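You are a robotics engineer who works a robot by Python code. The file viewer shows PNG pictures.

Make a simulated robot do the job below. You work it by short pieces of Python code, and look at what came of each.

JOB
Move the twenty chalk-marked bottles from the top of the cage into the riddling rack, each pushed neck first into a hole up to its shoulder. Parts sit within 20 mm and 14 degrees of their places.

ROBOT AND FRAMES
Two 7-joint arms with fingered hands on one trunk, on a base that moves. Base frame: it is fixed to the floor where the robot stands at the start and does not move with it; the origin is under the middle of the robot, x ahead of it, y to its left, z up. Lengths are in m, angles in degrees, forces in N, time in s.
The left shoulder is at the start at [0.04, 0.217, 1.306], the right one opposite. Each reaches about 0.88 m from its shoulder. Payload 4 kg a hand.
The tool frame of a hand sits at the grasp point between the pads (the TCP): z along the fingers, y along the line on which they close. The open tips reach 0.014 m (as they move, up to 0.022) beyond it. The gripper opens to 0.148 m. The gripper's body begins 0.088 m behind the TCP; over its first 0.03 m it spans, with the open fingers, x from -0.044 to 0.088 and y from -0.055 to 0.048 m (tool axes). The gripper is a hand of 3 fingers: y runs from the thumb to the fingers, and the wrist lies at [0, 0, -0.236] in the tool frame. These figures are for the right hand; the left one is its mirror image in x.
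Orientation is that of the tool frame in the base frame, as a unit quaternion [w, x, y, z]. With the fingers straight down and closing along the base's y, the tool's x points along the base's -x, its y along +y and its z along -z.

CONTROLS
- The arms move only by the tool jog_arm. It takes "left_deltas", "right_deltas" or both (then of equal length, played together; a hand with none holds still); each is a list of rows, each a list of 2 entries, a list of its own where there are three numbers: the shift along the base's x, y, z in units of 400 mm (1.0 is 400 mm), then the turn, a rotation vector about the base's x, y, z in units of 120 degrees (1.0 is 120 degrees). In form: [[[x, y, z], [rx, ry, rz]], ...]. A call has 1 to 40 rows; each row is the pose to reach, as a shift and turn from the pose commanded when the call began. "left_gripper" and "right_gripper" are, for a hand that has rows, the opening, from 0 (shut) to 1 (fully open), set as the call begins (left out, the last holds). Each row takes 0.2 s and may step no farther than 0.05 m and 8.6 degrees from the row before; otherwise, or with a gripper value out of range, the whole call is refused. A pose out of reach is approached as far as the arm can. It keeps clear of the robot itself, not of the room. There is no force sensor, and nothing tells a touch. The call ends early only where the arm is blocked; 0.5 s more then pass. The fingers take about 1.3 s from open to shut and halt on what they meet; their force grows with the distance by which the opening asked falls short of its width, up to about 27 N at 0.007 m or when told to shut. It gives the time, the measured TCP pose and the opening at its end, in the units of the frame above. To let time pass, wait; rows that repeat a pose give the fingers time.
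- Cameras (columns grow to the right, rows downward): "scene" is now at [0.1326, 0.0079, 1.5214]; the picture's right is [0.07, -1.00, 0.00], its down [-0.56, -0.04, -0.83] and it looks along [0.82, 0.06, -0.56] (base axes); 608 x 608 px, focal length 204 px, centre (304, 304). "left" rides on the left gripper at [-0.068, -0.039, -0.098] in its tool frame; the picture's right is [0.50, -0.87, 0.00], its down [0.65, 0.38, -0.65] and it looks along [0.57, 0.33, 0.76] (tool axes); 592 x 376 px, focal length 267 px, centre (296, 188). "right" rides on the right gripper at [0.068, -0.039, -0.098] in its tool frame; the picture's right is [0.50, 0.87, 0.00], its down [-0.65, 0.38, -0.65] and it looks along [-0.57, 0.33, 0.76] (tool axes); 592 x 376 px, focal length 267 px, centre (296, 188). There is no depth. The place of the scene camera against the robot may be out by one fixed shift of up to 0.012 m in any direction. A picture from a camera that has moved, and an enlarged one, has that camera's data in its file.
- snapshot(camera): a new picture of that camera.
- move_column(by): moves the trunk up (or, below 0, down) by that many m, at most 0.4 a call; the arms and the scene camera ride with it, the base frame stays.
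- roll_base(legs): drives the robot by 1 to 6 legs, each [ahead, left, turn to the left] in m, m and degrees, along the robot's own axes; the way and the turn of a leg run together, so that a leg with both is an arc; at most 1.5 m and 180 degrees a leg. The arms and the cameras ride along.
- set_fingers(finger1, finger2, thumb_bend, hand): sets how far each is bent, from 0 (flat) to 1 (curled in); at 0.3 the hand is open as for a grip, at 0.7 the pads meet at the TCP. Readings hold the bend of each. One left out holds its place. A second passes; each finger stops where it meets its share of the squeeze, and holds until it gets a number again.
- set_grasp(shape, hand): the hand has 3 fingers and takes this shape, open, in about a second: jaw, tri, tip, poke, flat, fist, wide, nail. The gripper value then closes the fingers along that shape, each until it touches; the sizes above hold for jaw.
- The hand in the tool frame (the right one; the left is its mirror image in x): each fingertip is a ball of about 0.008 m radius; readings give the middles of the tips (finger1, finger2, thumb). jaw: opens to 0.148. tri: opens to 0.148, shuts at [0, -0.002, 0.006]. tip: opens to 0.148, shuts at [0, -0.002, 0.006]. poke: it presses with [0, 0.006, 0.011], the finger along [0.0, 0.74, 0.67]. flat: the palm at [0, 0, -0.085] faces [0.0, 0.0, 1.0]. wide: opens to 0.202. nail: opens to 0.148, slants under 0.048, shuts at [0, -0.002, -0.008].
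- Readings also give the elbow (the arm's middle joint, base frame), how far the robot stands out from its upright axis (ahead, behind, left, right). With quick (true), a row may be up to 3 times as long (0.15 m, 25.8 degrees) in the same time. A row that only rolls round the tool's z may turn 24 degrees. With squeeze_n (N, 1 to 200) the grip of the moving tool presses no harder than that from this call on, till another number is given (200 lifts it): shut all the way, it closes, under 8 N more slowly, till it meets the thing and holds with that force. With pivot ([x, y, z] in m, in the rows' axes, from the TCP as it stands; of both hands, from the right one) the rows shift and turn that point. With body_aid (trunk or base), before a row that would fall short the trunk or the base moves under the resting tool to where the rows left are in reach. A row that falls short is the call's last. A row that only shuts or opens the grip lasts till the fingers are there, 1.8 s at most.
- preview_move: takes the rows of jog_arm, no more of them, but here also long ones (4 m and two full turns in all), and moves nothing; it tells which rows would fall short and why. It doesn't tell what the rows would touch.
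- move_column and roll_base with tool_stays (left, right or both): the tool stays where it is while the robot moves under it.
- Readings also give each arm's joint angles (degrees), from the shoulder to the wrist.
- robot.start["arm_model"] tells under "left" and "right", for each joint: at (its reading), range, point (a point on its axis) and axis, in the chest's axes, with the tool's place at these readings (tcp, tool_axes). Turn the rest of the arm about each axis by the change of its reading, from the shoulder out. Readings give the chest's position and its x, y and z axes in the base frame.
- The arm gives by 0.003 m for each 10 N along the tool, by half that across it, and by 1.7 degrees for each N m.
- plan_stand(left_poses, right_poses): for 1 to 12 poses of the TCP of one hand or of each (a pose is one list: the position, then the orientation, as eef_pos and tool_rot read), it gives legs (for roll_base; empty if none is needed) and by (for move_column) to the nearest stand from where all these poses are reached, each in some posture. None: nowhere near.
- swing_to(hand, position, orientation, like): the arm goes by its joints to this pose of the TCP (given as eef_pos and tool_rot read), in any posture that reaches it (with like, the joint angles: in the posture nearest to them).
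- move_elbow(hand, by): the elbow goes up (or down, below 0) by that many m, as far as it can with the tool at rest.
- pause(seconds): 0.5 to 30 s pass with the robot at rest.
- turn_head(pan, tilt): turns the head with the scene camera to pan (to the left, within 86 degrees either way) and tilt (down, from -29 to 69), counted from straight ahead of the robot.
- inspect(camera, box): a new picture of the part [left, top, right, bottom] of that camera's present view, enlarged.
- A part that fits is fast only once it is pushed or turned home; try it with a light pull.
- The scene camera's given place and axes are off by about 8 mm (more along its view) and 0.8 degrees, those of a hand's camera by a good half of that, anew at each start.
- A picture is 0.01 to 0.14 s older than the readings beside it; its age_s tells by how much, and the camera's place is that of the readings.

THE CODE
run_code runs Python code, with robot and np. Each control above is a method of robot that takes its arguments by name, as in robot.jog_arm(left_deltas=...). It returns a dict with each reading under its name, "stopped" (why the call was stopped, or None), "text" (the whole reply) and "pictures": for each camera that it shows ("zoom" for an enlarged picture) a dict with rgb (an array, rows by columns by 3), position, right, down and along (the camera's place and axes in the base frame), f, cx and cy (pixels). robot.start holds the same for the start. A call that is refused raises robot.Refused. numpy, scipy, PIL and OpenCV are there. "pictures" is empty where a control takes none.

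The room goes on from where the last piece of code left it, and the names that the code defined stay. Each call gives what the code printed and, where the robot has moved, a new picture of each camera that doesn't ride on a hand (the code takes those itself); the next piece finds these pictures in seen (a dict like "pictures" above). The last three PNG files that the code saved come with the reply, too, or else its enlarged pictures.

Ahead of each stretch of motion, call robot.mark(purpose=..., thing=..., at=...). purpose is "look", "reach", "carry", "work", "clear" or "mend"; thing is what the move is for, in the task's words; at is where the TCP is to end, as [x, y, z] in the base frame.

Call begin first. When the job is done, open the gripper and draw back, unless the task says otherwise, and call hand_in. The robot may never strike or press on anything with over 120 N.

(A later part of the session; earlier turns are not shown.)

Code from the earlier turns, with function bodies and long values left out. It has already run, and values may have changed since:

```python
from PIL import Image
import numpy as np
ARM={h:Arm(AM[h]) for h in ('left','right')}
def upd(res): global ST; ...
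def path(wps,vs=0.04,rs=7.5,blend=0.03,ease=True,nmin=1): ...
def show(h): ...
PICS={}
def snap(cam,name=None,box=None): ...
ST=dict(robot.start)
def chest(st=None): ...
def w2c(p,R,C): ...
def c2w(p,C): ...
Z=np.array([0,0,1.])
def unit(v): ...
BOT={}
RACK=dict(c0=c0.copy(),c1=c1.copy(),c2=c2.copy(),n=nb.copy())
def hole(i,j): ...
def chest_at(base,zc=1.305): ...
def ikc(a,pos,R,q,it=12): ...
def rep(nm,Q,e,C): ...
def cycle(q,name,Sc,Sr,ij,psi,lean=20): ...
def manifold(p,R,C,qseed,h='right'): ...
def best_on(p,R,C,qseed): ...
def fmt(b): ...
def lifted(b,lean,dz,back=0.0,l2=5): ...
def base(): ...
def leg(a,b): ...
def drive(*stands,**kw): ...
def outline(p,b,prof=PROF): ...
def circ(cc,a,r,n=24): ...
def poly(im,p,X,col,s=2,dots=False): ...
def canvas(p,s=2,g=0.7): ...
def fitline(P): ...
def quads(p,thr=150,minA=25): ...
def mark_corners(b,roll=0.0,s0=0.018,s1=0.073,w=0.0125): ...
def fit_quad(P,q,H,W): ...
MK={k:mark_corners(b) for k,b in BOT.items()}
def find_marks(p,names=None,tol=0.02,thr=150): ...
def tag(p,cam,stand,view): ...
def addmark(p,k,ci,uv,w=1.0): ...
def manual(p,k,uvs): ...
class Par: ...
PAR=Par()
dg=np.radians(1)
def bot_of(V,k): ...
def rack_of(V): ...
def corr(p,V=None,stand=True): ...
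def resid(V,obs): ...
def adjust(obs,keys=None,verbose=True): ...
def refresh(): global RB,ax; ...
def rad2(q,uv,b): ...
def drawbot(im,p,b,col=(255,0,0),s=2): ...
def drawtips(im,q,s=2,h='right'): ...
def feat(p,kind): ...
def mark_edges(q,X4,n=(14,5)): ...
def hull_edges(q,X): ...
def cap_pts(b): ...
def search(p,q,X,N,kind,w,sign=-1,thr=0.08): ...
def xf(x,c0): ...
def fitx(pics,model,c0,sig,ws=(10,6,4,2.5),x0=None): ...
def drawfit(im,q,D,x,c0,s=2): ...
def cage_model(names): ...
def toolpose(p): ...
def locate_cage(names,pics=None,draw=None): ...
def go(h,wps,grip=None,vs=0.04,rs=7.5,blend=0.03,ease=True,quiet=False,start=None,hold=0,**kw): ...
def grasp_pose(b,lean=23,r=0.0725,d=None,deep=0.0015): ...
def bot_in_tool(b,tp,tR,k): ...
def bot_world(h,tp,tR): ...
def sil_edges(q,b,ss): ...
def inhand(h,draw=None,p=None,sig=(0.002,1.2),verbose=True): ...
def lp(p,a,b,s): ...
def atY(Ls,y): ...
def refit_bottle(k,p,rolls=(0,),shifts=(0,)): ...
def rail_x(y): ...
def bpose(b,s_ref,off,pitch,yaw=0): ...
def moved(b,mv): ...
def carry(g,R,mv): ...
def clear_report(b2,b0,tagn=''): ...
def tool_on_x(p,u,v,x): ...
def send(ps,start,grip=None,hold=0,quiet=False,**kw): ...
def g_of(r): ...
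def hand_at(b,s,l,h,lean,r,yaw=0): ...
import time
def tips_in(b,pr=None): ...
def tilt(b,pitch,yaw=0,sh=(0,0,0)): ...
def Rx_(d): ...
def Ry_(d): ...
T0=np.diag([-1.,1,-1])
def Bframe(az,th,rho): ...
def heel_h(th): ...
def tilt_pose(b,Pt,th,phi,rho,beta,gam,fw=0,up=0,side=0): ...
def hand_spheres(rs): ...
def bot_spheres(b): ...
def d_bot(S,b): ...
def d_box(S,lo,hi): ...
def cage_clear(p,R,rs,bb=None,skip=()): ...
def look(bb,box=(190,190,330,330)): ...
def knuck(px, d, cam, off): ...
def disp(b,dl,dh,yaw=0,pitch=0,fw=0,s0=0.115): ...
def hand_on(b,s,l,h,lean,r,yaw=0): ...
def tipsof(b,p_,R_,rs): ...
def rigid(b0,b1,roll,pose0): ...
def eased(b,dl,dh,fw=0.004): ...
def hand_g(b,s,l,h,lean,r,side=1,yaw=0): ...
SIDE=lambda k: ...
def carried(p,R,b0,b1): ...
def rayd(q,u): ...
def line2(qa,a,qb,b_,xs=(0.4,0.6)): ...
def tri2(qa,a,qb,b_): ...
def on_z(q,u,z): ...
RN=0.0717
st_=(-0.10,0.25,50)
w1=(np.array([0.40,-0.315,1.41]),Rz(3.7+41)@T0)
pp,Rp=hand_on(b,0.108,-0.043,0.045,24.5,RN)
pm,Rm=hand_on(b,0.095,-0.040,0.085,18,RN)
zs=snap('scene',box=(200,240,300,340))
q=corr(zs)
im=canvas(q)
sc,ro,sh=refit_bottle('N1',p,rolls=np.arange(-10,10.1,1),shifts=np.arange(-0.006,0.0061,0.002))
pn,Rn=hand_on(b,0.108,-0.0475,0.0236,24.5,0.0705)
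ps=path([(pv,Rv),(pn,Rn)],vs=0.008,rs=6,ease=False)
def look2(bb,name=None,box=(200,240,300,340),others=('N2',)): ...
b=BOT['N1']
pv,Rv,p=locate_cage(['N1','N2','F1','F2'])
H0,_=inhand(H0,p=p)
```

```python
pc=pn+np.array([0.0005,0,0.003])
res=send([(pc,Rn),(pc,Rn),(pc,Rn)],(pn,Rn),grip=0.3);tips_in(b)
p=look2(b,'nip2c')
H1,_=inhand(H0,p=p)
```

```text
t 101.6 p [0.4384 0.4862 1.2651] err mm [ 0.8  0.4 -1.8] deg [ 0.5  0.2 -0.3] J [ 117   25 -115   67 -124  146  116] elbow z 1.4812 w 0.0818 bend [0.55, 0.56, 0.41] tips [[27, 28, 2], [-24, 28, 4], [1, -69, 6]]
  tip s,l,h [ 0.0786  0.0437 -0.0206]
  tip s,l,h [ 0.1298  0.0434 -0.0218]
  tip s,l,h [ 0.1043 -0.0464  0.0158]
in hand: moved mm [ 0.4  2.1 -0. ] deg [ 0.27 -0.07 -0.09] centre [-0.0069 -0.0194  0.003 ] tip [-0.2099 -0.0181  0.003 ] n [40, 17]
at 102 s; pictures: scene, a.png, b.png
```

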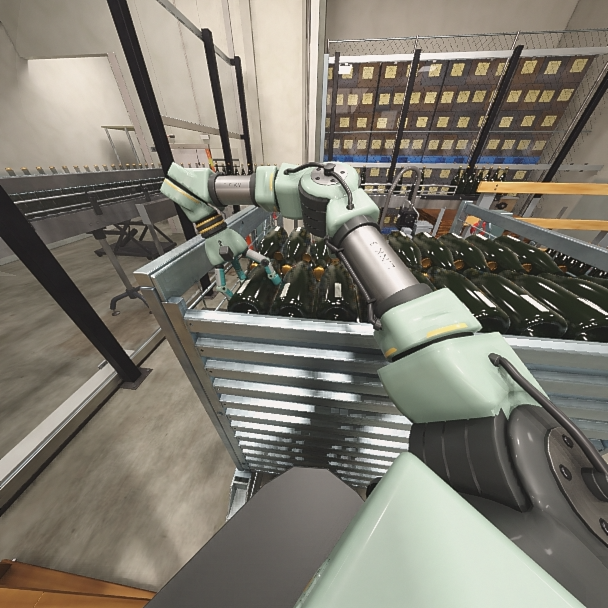

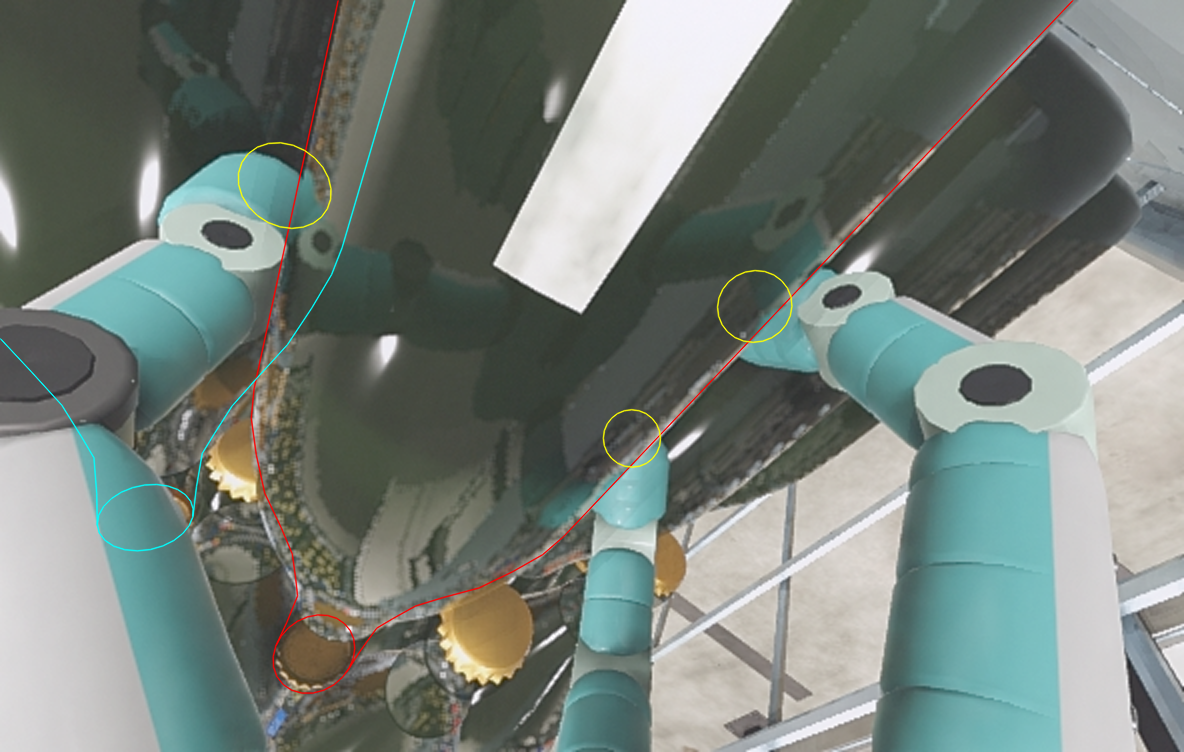

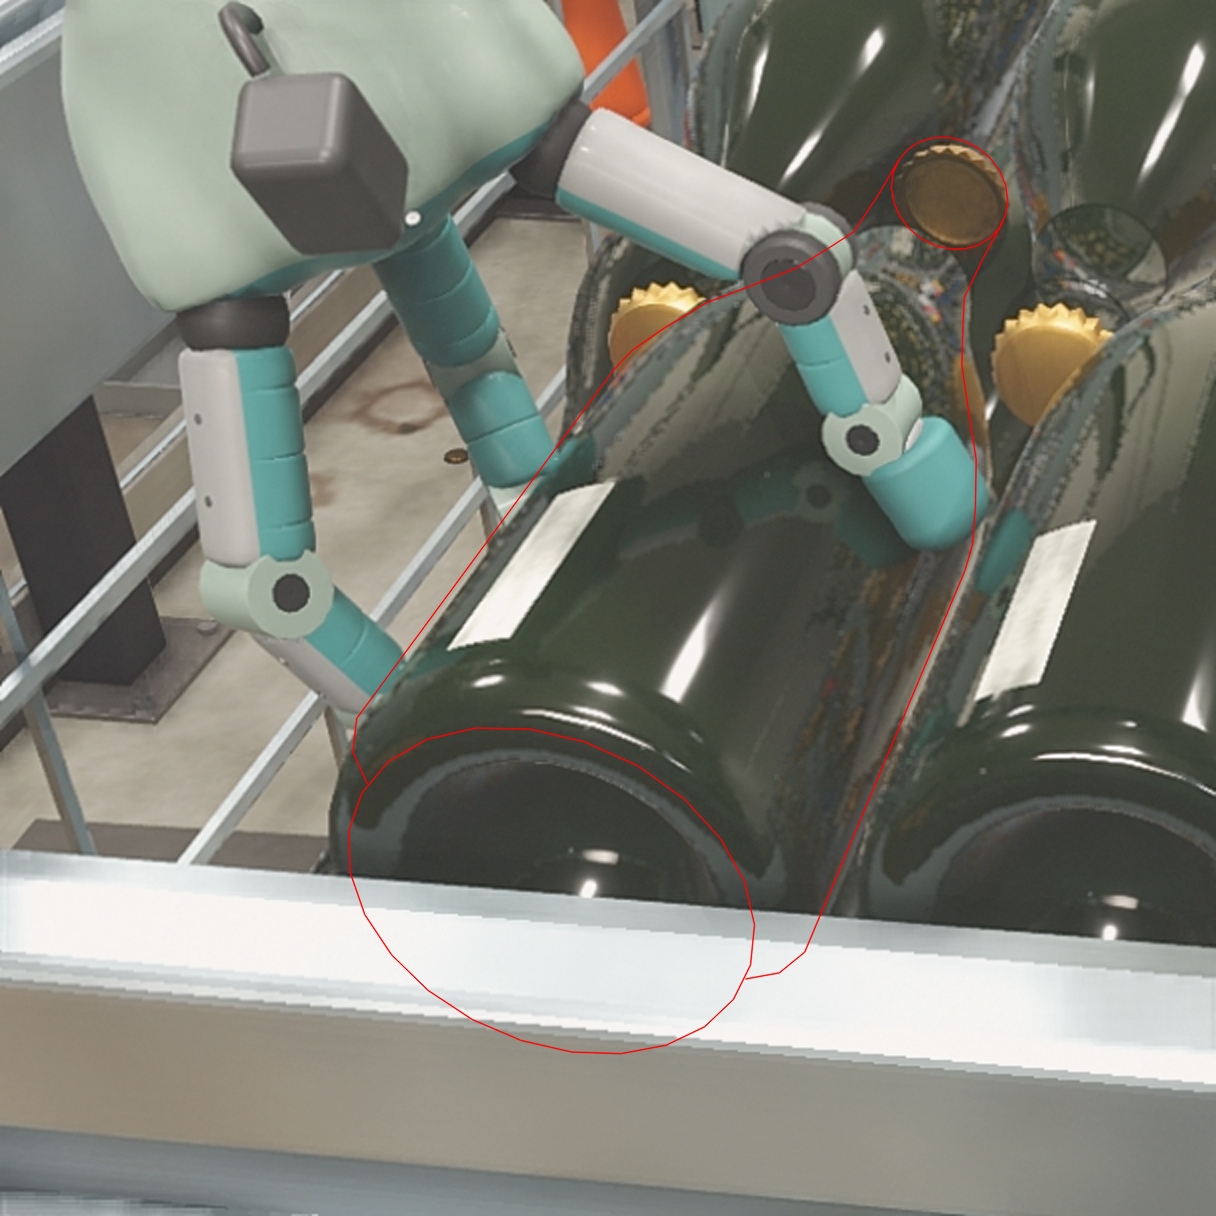

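```python
robot.mark(purpose='carry',thing='chalk-marked bottle at the left end of the near row',at=(pc+Z*0.015).tolist())
ps=[(pc+np.array([0.00015*z,0,0.001*z]),Rn) for z in(2,4,6,9,12,15)]
res=send(ps,(pc,Rn));pl_=ps[-1][0]
p=snap('right','lift1');H2,_=inhand(H1,p=p,draw='a.png')
bw=bot_world(H2,*toolpose(p));print('bottle centre rise',(bw['base']+bw['ax']*0.115-b['base']-b['ax']*0.115).round(4),bw['ax'].round(3))
zs=snap('scene',box=(200,240,300,340));q=corr(zs);im=canvas(q);drawbot(im,q,bw);Image.fromarray(im).save('b.png')
```

```text
t 104.1 p [0.4392 0.4864 1.2822] err mm [-0.6  0.6  0.3] deg [ 0.6 -0.1 -0.3] J [ 119   24 -117   66 -123  148  114] elbow z 1.4904 w 0.0799 bend [0.55, 0.57, 0.41] tips [[26, 28, 4], [-22, 28, 3], [0, -68, 5]]
in hand: moved mm [0.3 0.7 1. ] deg [ 0.17 -1.54 -0.2 ] centre [-0.0066 -0.0187  0.0039] tip [-0.2095 -0.0166 -0.0015] n [38, 15]
bottle centre rise [0.0011 0.0004 0.0146] [0.999 0.046 0.022]
at 104 s; pictures: scene, a.png, b.png
```

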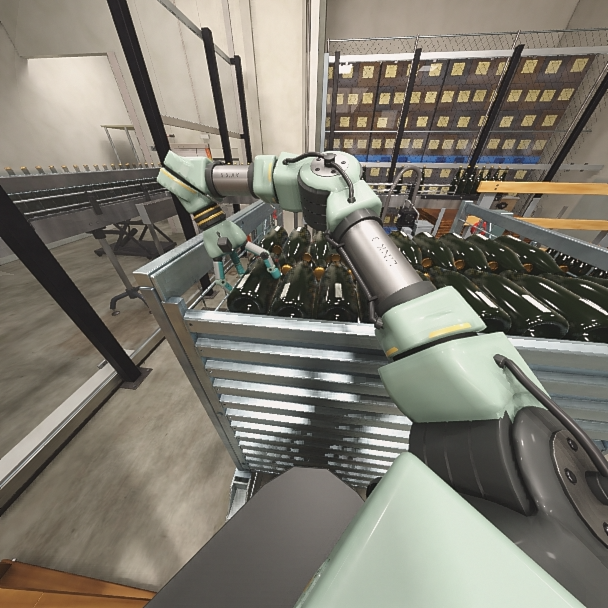

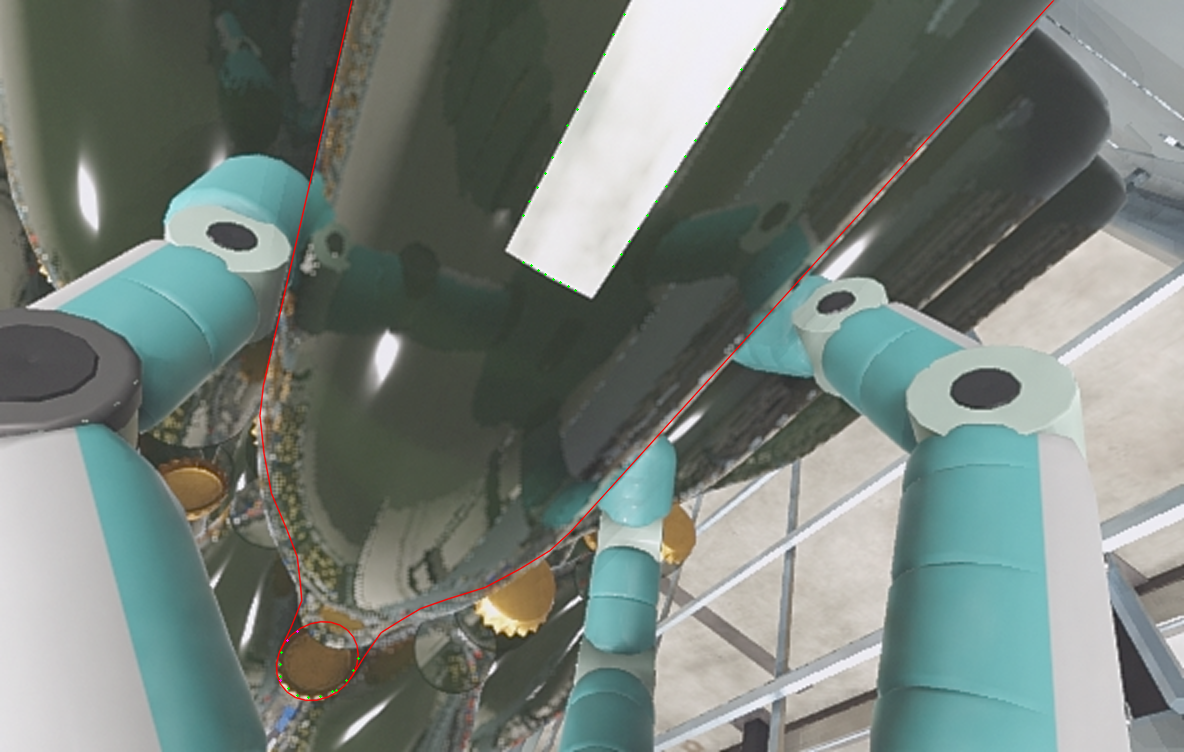

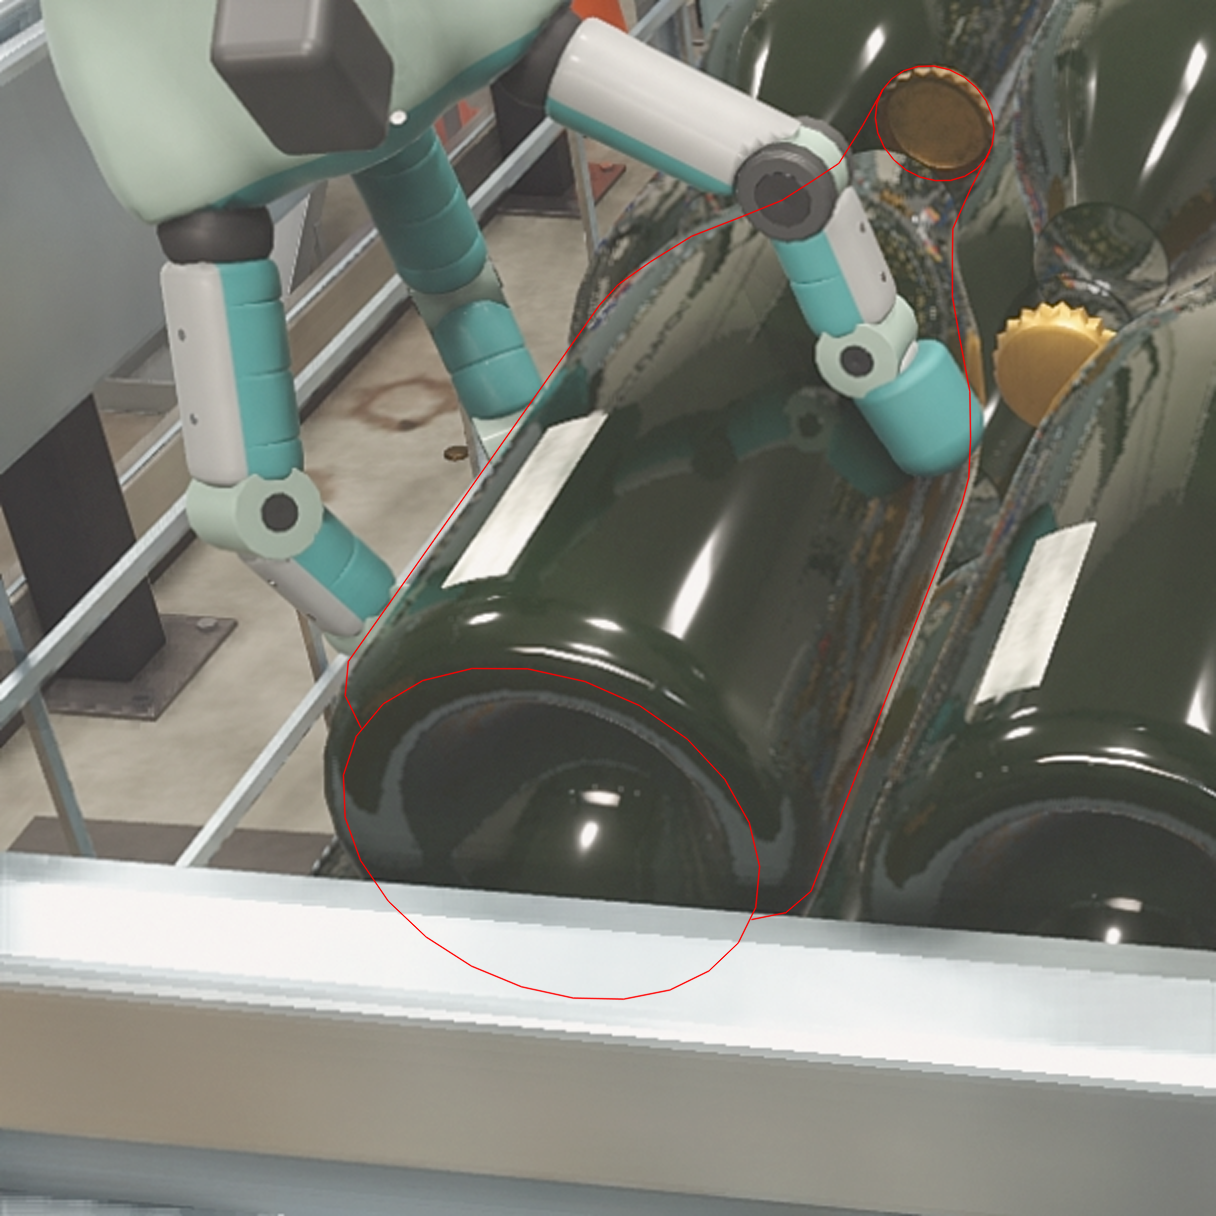

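```python
robot.mark(purpose='look',thing='hold on the chalk-marked bottle',at=pl_.tolist())
res=upd(robot.pause(seconds=2.0));print(ST['right_bend'],ST['right_fingertips'])
H3,p=inhand(H2)
res=send([(pl_,Rn)],(pl_,Rn),squeeze_n=18)
H4,p=inhand(H3,draw='a.png');PICS['sq18']=p
```

```text
[0.55, 0.57, 0.41] [[0.025, 0.0281, 0.0046], [-0.0224, 0.0278, 0.003], [0.0002, -0.0679, 0.0053]]
in hand: moved mm [-0.2  0.   0.3] deg [-0.11  0.72  0.16] centre [-0.0068 -0.0187  0.0042] tip [-0.2097 -0.0172  0.0013] n [38, 15]
t 106.9 p [0.4391 0.4867 1.2818] err mm [-0.7  0.9 -0.1] deg [ 0.6 -0.1 -0.3] J [ 119   24 -117   66 -123  148  114] elbow z 1.4908 w 0.0798 bend [0.55, 0.56, 0.41] tips [[26, 28, 4], [-24, 28, 4], [0, -68, 5]]
in hand: moved mm [-0.2  0.2  0.3] deg [ 0.01 -0.32  0.2 ] centre [-0.0069 -0.0185  0.0045] tip [-0.2099 -0.0177  0.0005] n [38, 15]
at 107 s; pictures: scene, a.png
```

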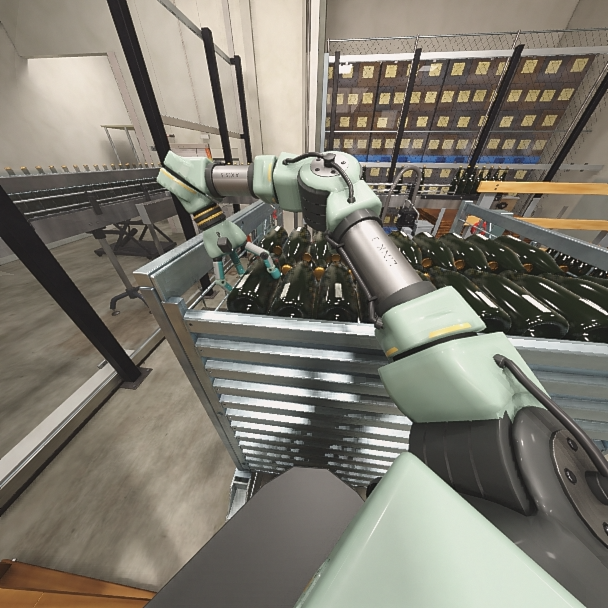

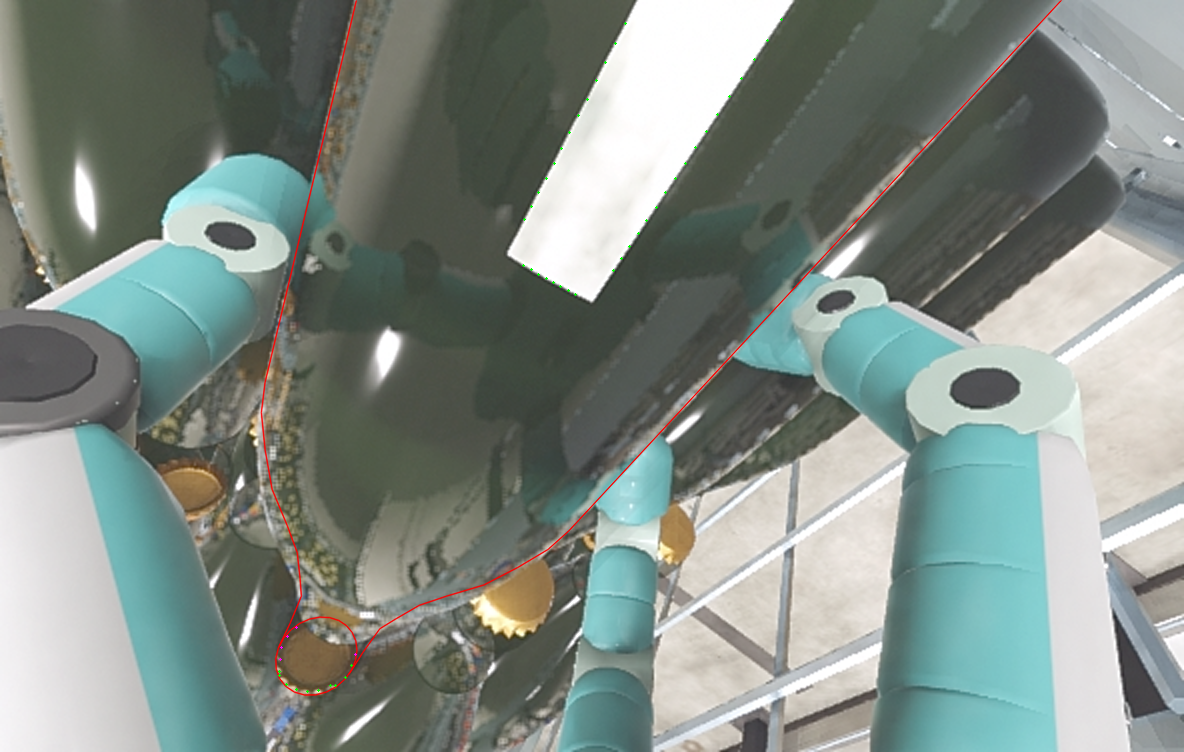

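```python
res=send([(pl_,Rn)],(pl_,Rn),squeeze_n=13)
H5,p=inhand(H4,draw='a.png');PICS['sq13']=p
```

```text
t 107.7 p [0.4391 0.4867 1.2818] err mm [-0.7  0.9 -0.1] deg [ 0.6 -0.1 -0.3] J [ 119   24 -117   66 -123  148  114] elbow z 1.4914 w 0.08 bend [0.54, 0.56, 0.42] tips [[27, 30, 5], [-23, 30, 4], [0, -67, 5]]
in hand: moved mm [0.1 1.1 0.1] deg [ 0.15 -0.41 -0.21] centre [-0.0069 -0.0174  0.0046] tip [-0.2098 -0.0158 -0.0008] n [39, 15]
at 108 s; pictures: scene, a.png
```

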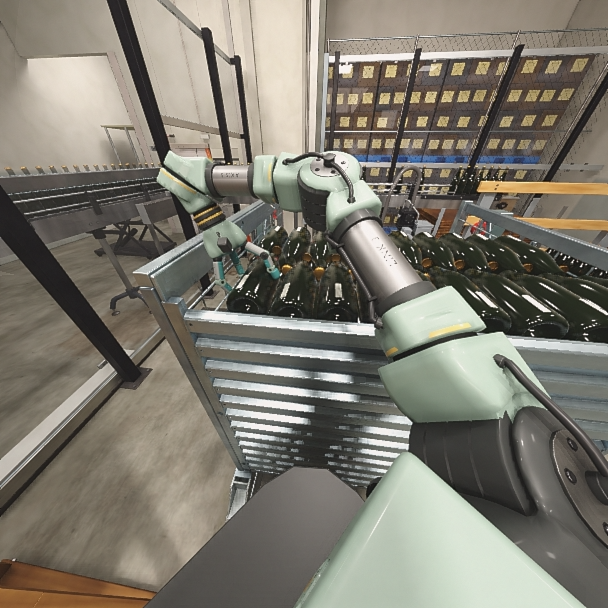

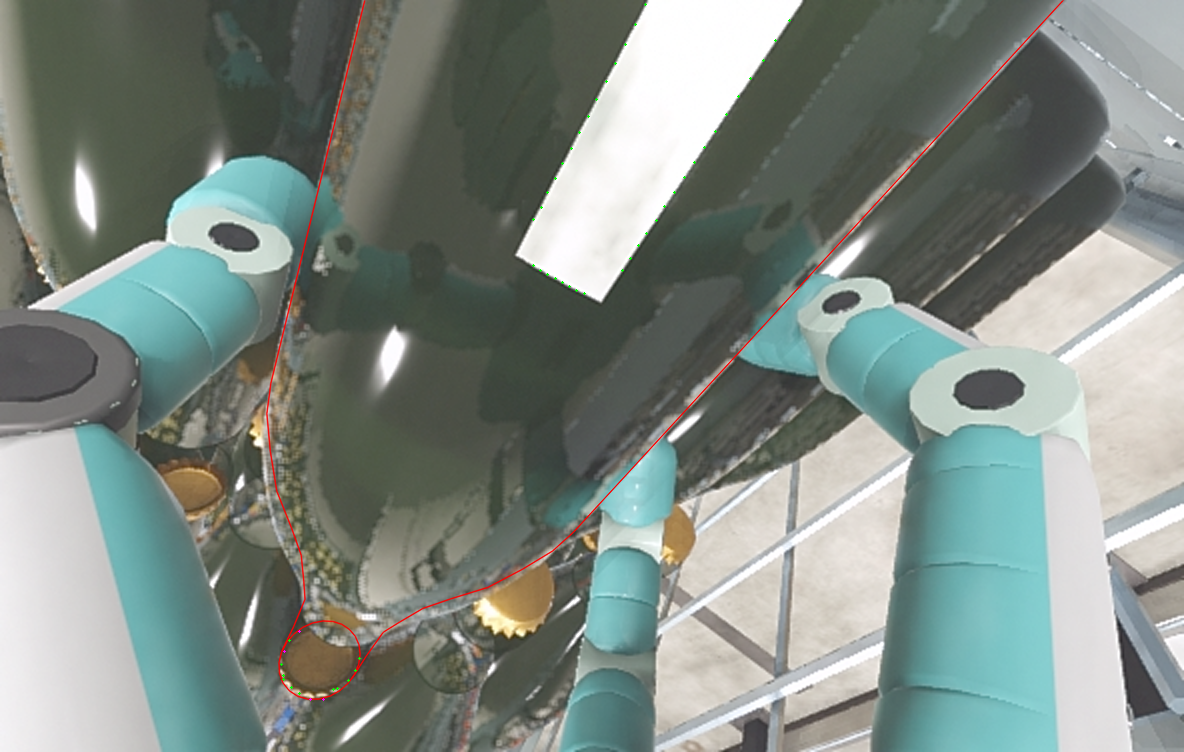

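```python
SEAT=0.235
HD=dict(c=np.array([0,-0.022,-0.014]),s=0.112)     # deep hold: point of the axis (at s) in the tool frame
def rack_pose(i,j,lean,out=0,hd=HD,P=None):
    a=-RACK['n'];B=Bframe(np.degrees(np.arctan2(a[1],a[0])),np.degrees(np.arcsin(a[2])),0);R=B@Rx_(-lean)@T0
    P=hole(i,j) if P is None else P
    return P-a*(SEAT-hd['s']+out)-R@hd['c'],R
A=ARM['right']
def qmarg(Q):
    Q=np.atleast_2d(Q);m=np.degrees(np.minimum(Q-A.lim[:,0],A.lim[:,1]-Q));m[:,3]=np.degrees(np.minimum(Q[:,3]-np.radians(22),A.lim[3,1]-Q[:,3]));return m
def track(q,C,ps):
    Q=[];e=0
    for p,R in ps:
        q,ee=ikc(A,*w2c(p,R,C),q);Q.append(q);e=max(e,ee)
    return np.array(Q),e
def fkw(q,C): p,R,_,_=A.fk(q);return c2w(p,C),C[1]@R
zc=ST['chest position'][2]
qc=np.radians([125,34,-108,70,-110,132,128])
t0=time.time();RES={}
for lean in(0,30,60,85):
  for (i,j) in[(3,4),(3,2),(3,0),(0,4),(0,2),(0,0)]:
    best=[]
    for xb,yb in[(-0.428,0.49),(-0.428,0.39),(-0.6,0.39),(-0.25,0.39)]:
      for hd_ in range(90,200,15):
        C=chest_at((xb,yb,hd_),zc);st=fkw(qc,C)
        pin=rack_pose(i,j,lean)
        if np.linalg.norm(pin[0]-pin[1][:,2]*0.236-c2w(A.fk(qc)[2][1],C))>0.645: continue
        ps=path([st,rack_pose(i,j,lean,0.11),pin],vs=0.07,rs=12,blend=0)
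        Q,e=track(qc,C,ps)
        if e<0.002: best.append((round(qmarg(Q).min()),xb,yb,hd_))
    best.sort(reverse=True);RES[lean,i,j]=best;print(lean,(i,j),len(best),best[:4])
print(time.time()-t0)
```

```text
0 (3, 4) 6 [(25, -0.428, 0.49, 120), (19, -0.428, 0.49, 135), (8, -0.25, 0.39, 165), (8, -0.25, 0.39, 150)]
0 (3, 2) 10 [(10, -0.428, 0.49, 120), (8, -0.428, 0.49, 135), (8, -0.6, 0.39, 150), (7, -0.428, 0.39, 165)]
0 (3, 0) 6 [(6, -0.6, 0.39, 165), (0, -0.428, 0.49, 195), (0, -0.428, 0.49, 180), (0, -0.428, 0.49, 165)]
0 (0, 4) 3 [(3, -0.428, 0.49, 135), (0, -0.428, 0.49, 165), (0, -0.428, 0.49, 150)]
0 (0, 2) 4 [(23, -0.428, 0.49, 150), (9, -0.428, 0.49, 135), (0, -0.428, 0.49, 180), (0, -0.428, 0.49, 165)]
0 (0, 0) 2 [(18, -0.428, 0.49, 180), (0, -0.428, 0.49, 195)]
30 (3, 4) 5 [(20, -0.428, 0.49, 135), (20, -0.428, 0.49, 120), (8, -0.428, 0.49, 150), (2, -0.25, 0.39, 180)]
30 (3, 2) 8 [(10, -0.6, 0.39, 165), (8, -0.428, 0.49, 150), (1, -0.6, 0.39, 150), (0, -0.428, 0.49, 195)]
30 (3, 0) 0 []
30 (0, 4) 3 [(1, -0.428, 0.49, 180), (0, -0.428, 0.49, 135), (-2, -0.428, 0.49, 120)]
30 (0, 2) 2 [(3, -0.428, 0.49, 150), (0, -0.428, 0.49, 195)]
30 (0, 0) 0 []
60 (3, 4) 3 [(11, -0.428, 0.49, 150), (3, -0.428, 0.49, 135), (0, -0.428, 0.49, 165)]
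60 (3, 2) 2 [(1, -0.428, 0.49, 180), (0, -0.428, 0.49, 195)]
60 (3, 0) 0 []
60 (0, 4) 1 [(0, -0.428, 0.49, 120)]
60 (0, 2) 0 []
60 (0, 0) 0 []
85 (3, 4) 0 []
85 (3, 2) 0 []
85 (3, 0) 0 []
85 (0, 4) 0 []
85 (0, 2) 0 []
85 (0, 0) 0 []
11.153589963912964
at 108 s; pictures: none, as the robot has not moved
```

```python
t0=time.time()
SH=A.fk(qc)[2][1];print('shoulder in chest',SH,c2w(SH,chest()))
def survey(lean,i,j,stands,zcs,heads,q0=qc):
    best=[];pin=rack_pose(i,j,lean);pre=rack_pose(i,j,lean,0.11)
    for xb,yb in stands:
      for z_ in zcs:
        for hd_ in heads:
          C=chest_at((xb,yb,hd_),z_)
          d=np.linalg.norm(pin[0]-pin[1][:,2]*0.236-c2w(SH,C))
          if d>0.632: continue
          ps=path([fkw(q0,C),pre,pin],vs=0.08,rs=14,blend=0,ease=False)
          Q,e=track(q0,C,ps)
          if e<0.002: m=qmarg(Q);best.append((round(m.min()),int(m.min(0).argmin()+1),xb,yb,hd_,z_))
    best.sort(reverse=True);return best
for lean in(-30,0,25):
  for (i,j) in[(3,4),(3,2),(3,0),(0,4),(0,2),(0,0)]:
    best=survey(lean,i,j,[(-0.40,0.50),(-0.46,0.50)],(1.334,1.2,1.05) if i==3 else(1.334,1.2),range(90,200,15))
    print(lean,(i,j),len(best),best[:3])
print(time.time()-t0)
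```

```text
shoulder in chest [ 0.0351 -0.2171  0.0009] [0.0929 0.1462 1.3352]
-30 (3, 4) 23 [(40, 7, -0.46, 0.5, 90, 1.05), (37, 4, -0.4, 0.5, 90, 1.05), (32, 7, -0.46, 0.5, 105, 1.2)]
-30 (3, 2) 27 [(23, 7, -0.46, 0.5, 90, 1.05), (21, 7, -0.46, 0.5, 90, 1.2), (17, 7, -0.4, 0.5, 90, 1.2)]
-30 (3, 0) 33 [(6, 2, -0.46, 0.5, 90, 1.05), (2, 7, -0.4, 0.5, 105, 1.05), (2, 7, -0.46, 0.5, 105, 1.05)]
-30 (0, 4) 1 [(10, 6, -0.4, 0.5, 150, 1.334)]
-30 (0, 2) 16 [(32, 6, -0.4, 0.5, 150, 1.2), (31, 7, -0.46, 0.5, 150, 1.334), (31, 4, -0.46, 0.5, 135, 1.334)]
-30 (0, 0) 15 [(29, 7, -0.4, 0.5, 165, 1.2), (29, 7, -0.46, 0.5, 165, 1.2), (28, 7, -0.46, 0.5, 150, 1.334)]
0 (3, 4) 26 [(36, 4, -0.4, 0.5, 90, 1.05), (35, 3, -0.46, 0.5, 90, 1.05), (33, 4, -0.4, 0.5, 105, 1.2)]
0 (3, 2) 30 [(29, 7, -0.46, 0.5, 90, 1.05), (22, 7, -0.46, 0.5, 105, 1.05), (21, 7, -0.46, 0.5, 105, 1.2)]
0 (3, 0) 26 [(12, 7, -0.46, 0.5, 120, 1.05), (7, 7, -0.4, 0.5, 135, 1.05), (6, 7, -0.46, 0.5, 135, 1.2)]
0 (0, 4) 5 [(10, 3, -0.4, 0.5, 135, 1.334), (1, 6, -0.46, 0.5, 165, 1.334), (1, 6, -0.46, 0.5, 150, 1.334)]
0 (0, 2) 10 [(27, 3, -0.4, 0.5, 150, 1.334), (22, 4, -0.46, 0.5, 135, 1.334), (22, 3, -0.46, 0.5, 150, 1.334)]
0 (0, 0) 5 [(20, 4, -0.46, 0.5, 165, 1.334), (17, 6, -0.46, 0.5, 180, 1.334), (16, 4, -0.4, 0.5, 180, 1.334)]
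25 (3, 4) 25 [(26, 3, -0.4, 0.5, 105, 1.2), (26, 3, -0.46, 0.5, 120, 1.334), (25, 4, -0.4, 0.5, 120, 1.334)]
25 (3, 2) 30 [(30, 7, -0.46, 0.5, 105, 1.05), (25, 2, -0.4, 0.5, 105, 1.05), (24, 4, -0.46, 0.5, 105, 1.2)]
25 (3, 0) 17 [(21, 7, -0.46, 0.5, 135, 1.05), (17, 7, -0.4, 0.5, 150, 1.05), (13, 7, -0.46, 0.5, 150, 1.2)]
25 (0, 4) 2 [(1, 6, -0.4, 0.5, 180, 1.334), (0, 3, -0.4, 0.5, 135, 1.334)]
25 (0, 2) 6 [(8, 3, -0.4, 0.5, 150, 1.334), (7, 3, -0.46, 0.5, 135, 1.334), (4, 3, -0.46, 0.5, 150, 1.334)]
25 (0, 0) 1 [(0, 6, -0.46, 0.5, 195, 1.334)]
27.045088052749634
at 108 s; pictures: none, as the robot has not moved
```

```python
res=send([(pl_,Rn)],(pl_,Rn),squeeze_n=200,grip=0.28)
H6,p=inhand(H5)
pv,Rv,p=locate_cage(['N2','N3','F1','F2','F3'])
bw=bot_world(H6,pv,Rv);print(bw['base'],bw['ax'],b['base'])
for k in['N2','N3']:print(k,BOT[k])
def rigid2(b0,pose0,c,az,pitch,roll,s0=0.11):
    b1=dict(ax=Bframe(az,pitch,0)[:,0]);b1['base']=c-b1['ax']*s0
    return rigid(b0,b1,roll,pose0),b1
f=unit(np.cross(Z,b['ax']));az0=np.degrees(np.arctan2(b['ax'][1],b['ax'][0]))
c0=b['base']+b['ax']*0.11
keys=[(0.004,-0.003,0.055,-3),(0.006,-0.035,0.092,-8),(0.008,-0.095,0.102,-13),(0.008,-0.138,0.094,-16),(0.008,-0.1425,0.0725,-17)]
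wps=[rigid2(bw,(pv,Rv),c0+b['ax']*x+f*l+Z*h,az0,0,ro)[0] for x,l,h,ro in keys]
ps=path([(pv,Rv)]+wps,vs=0.02,rs=5,blend=0.012)
Q,e=track(np.radians(ST['right_joint angles']),chest(),ps);print(len(ps),e,qmarg(Q).min(0).round())
for p_,R_ in ps:
    bb=bot_world(H6,p_,R_);c=cage_clear(p_,R_,[.045,.045,.07],bb,('N1',));print((bb['base']+bb['ax']*0.11-c0).round(3),{k:c[k] for k in('left','top','b_top','b_rail')})
```

```text
t 108.2 p [0.4391 0.4868 1.2818] err mm [-0.7  1.  -0.1] deg [ 0.6 -0.1 -0.3] J [ 119   24 -117   66 -123  148  114] elbow z 1.4914 w 0.0792 bend [0.55, 0.57, 0.42] tips [[24, 29, 3], [-22, 29, 3], [0, -67, 5]]
in hand: moved mm [ 0.  -0.1  0.1] deg [ 0.03 -1.05  0.18] centre [-0.0069 -0.0175  0.0047] tip [-0.2096 -0.0166 -0.0045] n [38, 16]
cage shift mm [-2.4  1.5  1.5] [ 0.   -0.02 -0.  ] sd [1.  0.7 0.7] n 35 | tool seen [0.4418 0.485  1.2808] cam-given [0.4395 0.4865 1.2824] read [0.4391 0.4868 1.2818]
[0.3373 0.4619 1.2792] [0.9981 0.0479 0.0401] [0.3337 0.4639 1.2722]
N2 {'base': array([0.3334, 0.3685, 1.2722]), 'ax': array([0.9996, 0.0295, 0.    ]), 'roll': np.float64(0.12682527749257186)}
N3 {'base': array([0.3453, 0.2737, 1.2722]), 'ax': array([0.9996, 0.0281, 0.    ]), 'roll': np.float64(-0.13340029879589496)}
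12 7.901222991286646e-06 [34. 46. 27. 38. 41. 13. 55.]
[ 0.004 -0.001  0.021] {'left': 21, 'top': 9, 'b_top': 5, 'b_rail': 5}
[ 0.004 -0.002  0.04 ] {'left': 35, 'top': 21, 'b_top': 13, 'b_rail': 6}
[ 0.004 -0.007  0.058] {'left': 52, 'top': 33, 'b_top': 19, 'b_rail': 15}
[ 0.006 -0.019  0.073] {'left': 67, 'top': 41, 'b_top': 19, 'b_rail': 29}
[ 0.007 -0.032  0.087] {'left': 85, 'top': 51, 'b_top': 21, 'b_rail': 43}
[ 0.008 -0.05   0.094] {'left': 106, 'top': 56, 'b_top': 18, 'b_rail': 50}
[ 0.009 -0.069  0.098] {'left': 127, 'top': 56, 'b_top': 14, 'b_rail': 54}
[ 0.01  -0.088  0.101] {'left': 148, 'top': 50, 'b_top': 13, 'b_rail': 57}
[ 0.011 -0.108  0.1  ] {'left': 168, 'top': 43, 'b_top': 13, 'b_rail': 56}
[ 0.012 -0.127  0.096] {'left': 187, 'top': 36, 'b_top': 14, 'b_rail': 52}
[ 0.012 -0.14   0.082] {'left': 199, 'top': 23, 'b_top': 6, 'b_rail': 39}
[ 0.012 -0.142  0.073] {'left': 201, 'top': 14, 'b_top': -1, 'b_rail': 30}
at 108 s; pictures: scene
```

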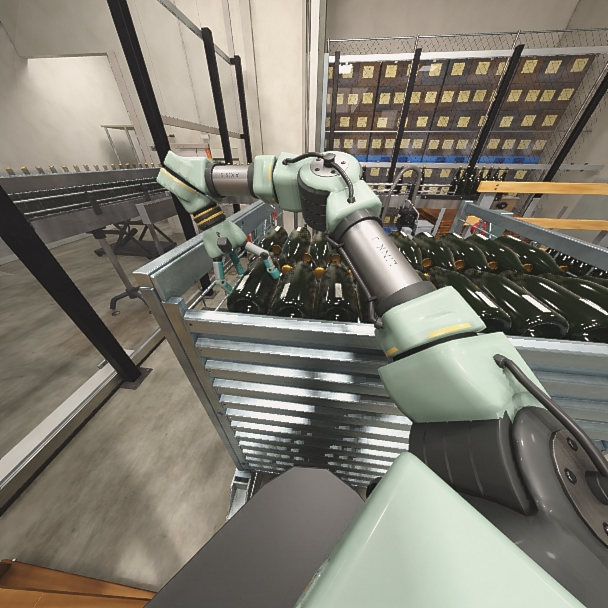

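```python
keys=[(0.002,-0.003,0.055,-3),(0.002,-0.035,0.092,-8),(0.002,-0.095,0.102,-13),(0.002,-0.138,0.094,-16),(0.002,-0.1425,0.0725,-17)]
wps=[rigid2(bw,(pv,Rv),c0+b['ax']*x+f*l+Z*h,az0,0,ro)[0] for x,l,h,ro in keys]
ps=path([(pv,Rv)]+wps,vs=0.02,rs=5,blend=0.012)
ps=ps[:-1]+[((ps[-2][0]+ps[-1][0]*2)/3,ps[-1][1]),ps[-1]]
ps=[((pv*0.7+ps[0][0]*0.3),Rv)]+ps
robot.mark(purpose='carry',thing='chalk-marked bottle, laid on its neighbours for a deeper grip',at=ps[-1][0].tolist())
res=send(ps,(pv,Rv));pe,Re=ps[-1]
p=snap('right');H7,_=inhand(H6,p=p,draw='a.png')
bw=bot_world(H7,*toolpose(p));print((bw['base']+bw['ax']*0.11-c0).round(4),bw['ax'].round(3))
zs=snap('scene',box=(230,210,350,330));q=corr(zs);im=canvas(q);drawbot(im,q,bw);Image.fromarray(im).save('b.png')
```

```text
t 111.8 p [0.4435 0.3442 1.3482] err mm [-1.3  1.5  0.7] deg [-0.1  0.3 -0.3] J [ 135   53 -111   93 -119  147  119] elbow z 1.4996 w 0.0781 bend [0.57, 0.57, 0.41] tips [[22, 28, 3], [-21, 28, 3], [0, -68, 5]]
in hand: moved mm [-0.4 -1.1  1. ] deg [ 0.22 -0.57  0.53] centre [-0.0073 -0.0187  0.0057] tip [-0.21   -0.0195 -0.0055] n [38, 16]
[ 0.0056 -0.1436  0.0742] [1.    0.019 0.007]
at 112 s; pictures: scene, a.png, b.png
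```

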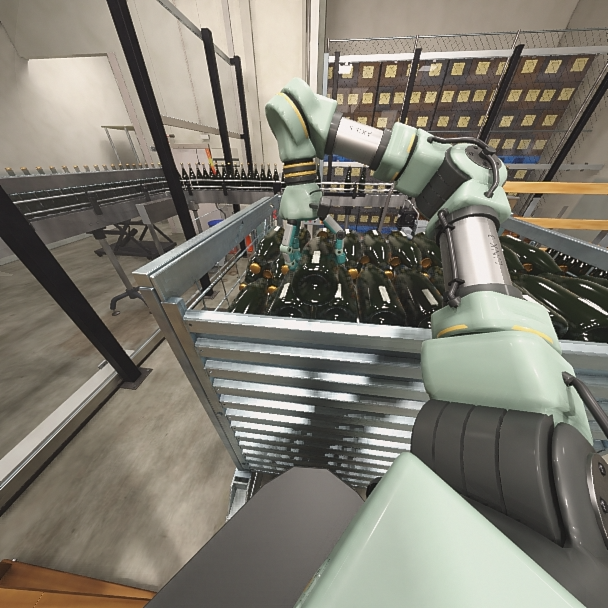

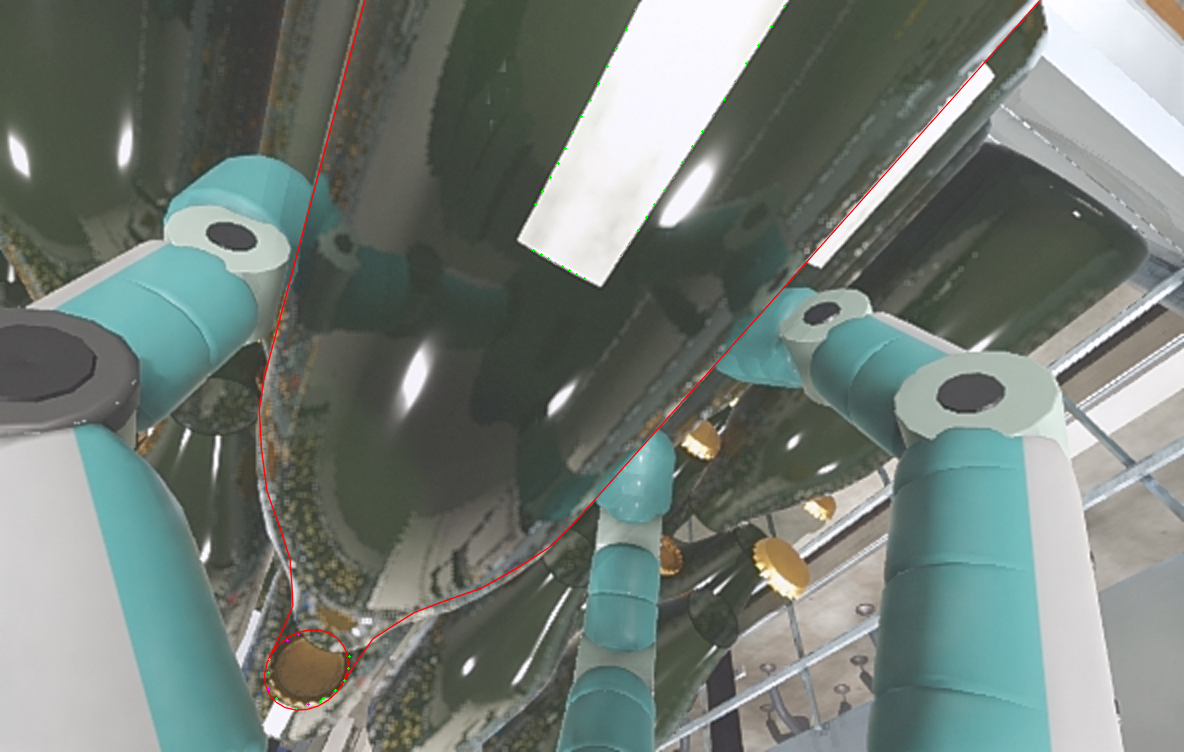

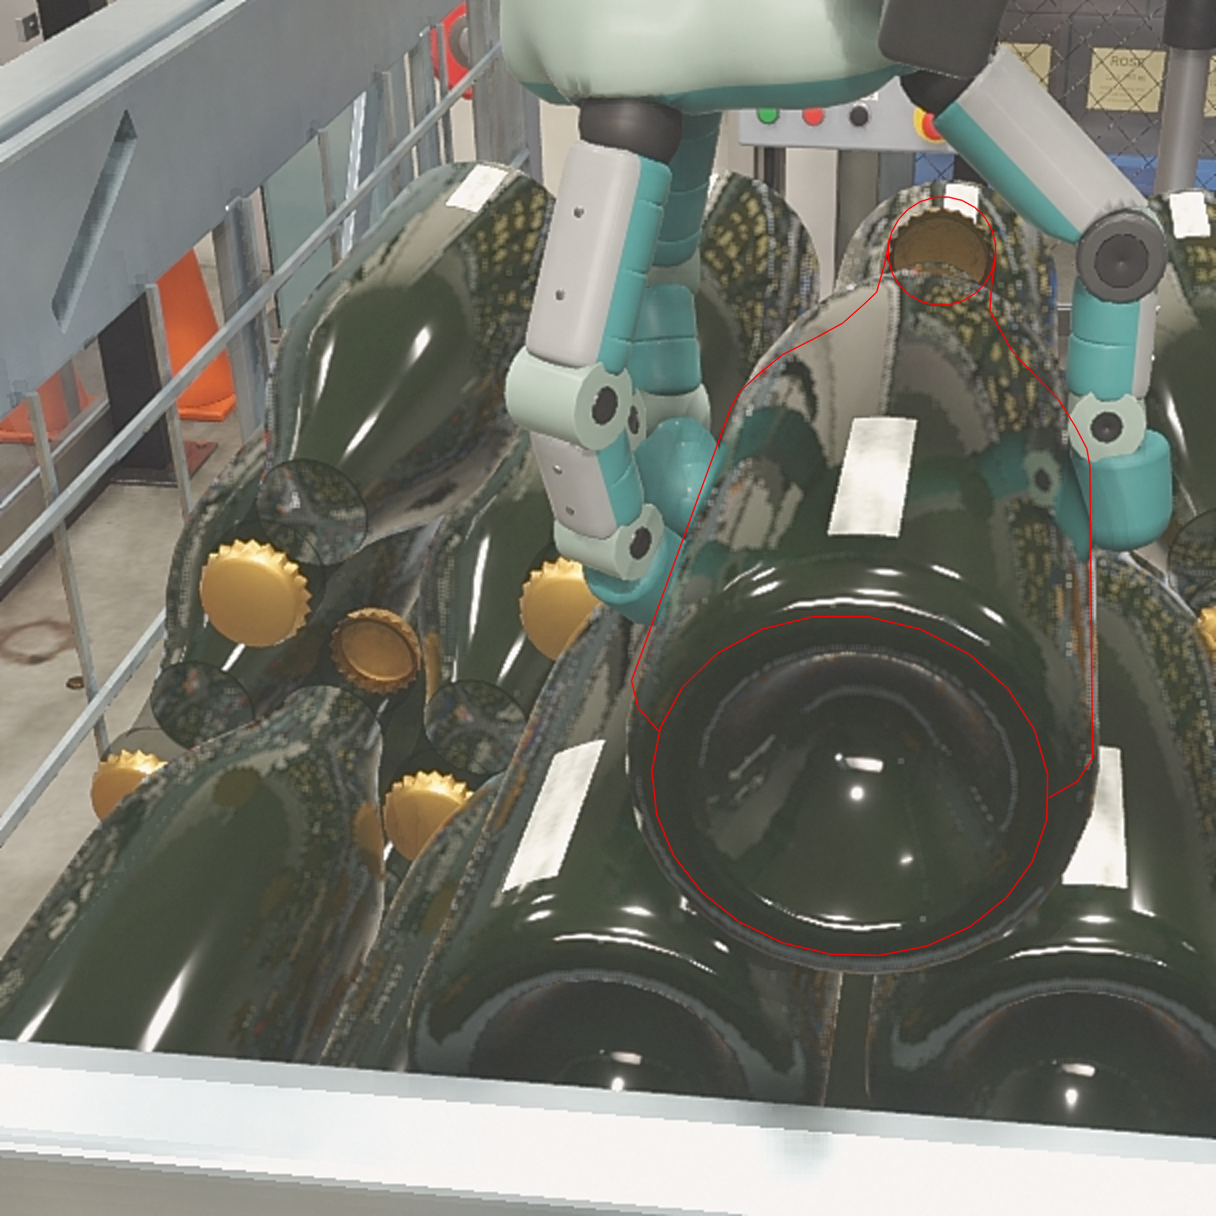

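```python
def deep_pose(b,s=0.10,y=-0.020,z=-0.016,lean=0):
    az=np.degrees(np.arctan2(b['ax'][1],b['ax'][0]));R=Bframe(az,0,0)@Rx_(-lean)@T0
    return b['base']+b['ax']*s-R@np.array([0,y,z]),R
tp,tR=toolpose(p)
bs=dict(base=bw['base'].copy(),ax=b['ax']);c=bw['base']+bw['ax']*0.1;c[2]=1.2722+0.0734;bs['base']=c-b['ax']*0.1
pd,Rd=deep_pose(bs)
print(tp,pd,cage_clear(pd,Rd,[.0735]*3,None,('N1',)))
robot.mark(purpose='reach',thing='chalk-marked bottle, deeper grip',at=pd.tolist())
ps=path([(tp,tR),(pd,Rd)],vs=0.008,rs=3.5,ease=False)
res=send(ps,(tp,tR),grip=g_of(0.075),hold=2)
H8=bot_in_tool(dict(base=bw['base'],ax=bw['ax']),pd,Rd,'N1');H8['mark']=(bw['mark']-pd)@Rd
H8,p=inhand(H8,sig=(0.003,2.0))
res=send([(pd,Rd)],(pd,Rd),grip=0.3)
H9,p=inhand(H8,draw='a.png')
zs=snap('scene',box=(230,210,350,330));Image.fromarray(canvas(corr(zs))).save('b.png')
```

```text
[0.4438 0.3427 1.3501] [0.4386 0.3434 1.3296] {'front': 50, 'post': 184, 'left': 200, 'right': 707, 'rpost': 696, 'low': 79, 'top': 0}
t 114.9 p [0.4373 0.3458 1.3282] err mm [-1.3  2.4 -1.4] deg [-0.3 -0.2  0.2] J [ 132   59 -105  101 -116  137  130] elbow z 1.4737 w 0.134 bend [0.34, 0.34, 0.34] tips [[65, 38, 6], [-65, 38, 6], [0, -75, 6]]
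in hand: moved mm [0.5 0.1 1.8] deg [-0.46  1.54 -0.73] centre [-0.0115 -0.02   -0.015 ] tip [-0.2144 -0.0196 -0.0109] n [31, 11]
t 116.8 p [0.4384 0.3451 1.3277] err mm [-0.2  1.7 -1.9] deg [-0.3 -0.2  0.2] J [ 132   59 -105  101 -116  137  130] elbow z 1.4726 w 0.0854 bend [0.53, 0.53, 0.38] tips [[33, 23, 6], [-31, 23, 6], [0, -74, 6]]
in hand: moved mm [ 0.   0.6 -0.7] deg [ 0.68 -0.28  0.33] centre [-0.0115 -0.0195 -0.0157] tip [-0.2144 -0.0203 -0.0126] n [32, 12]
at 117 s; pictures: scene, a.png, b.png
```

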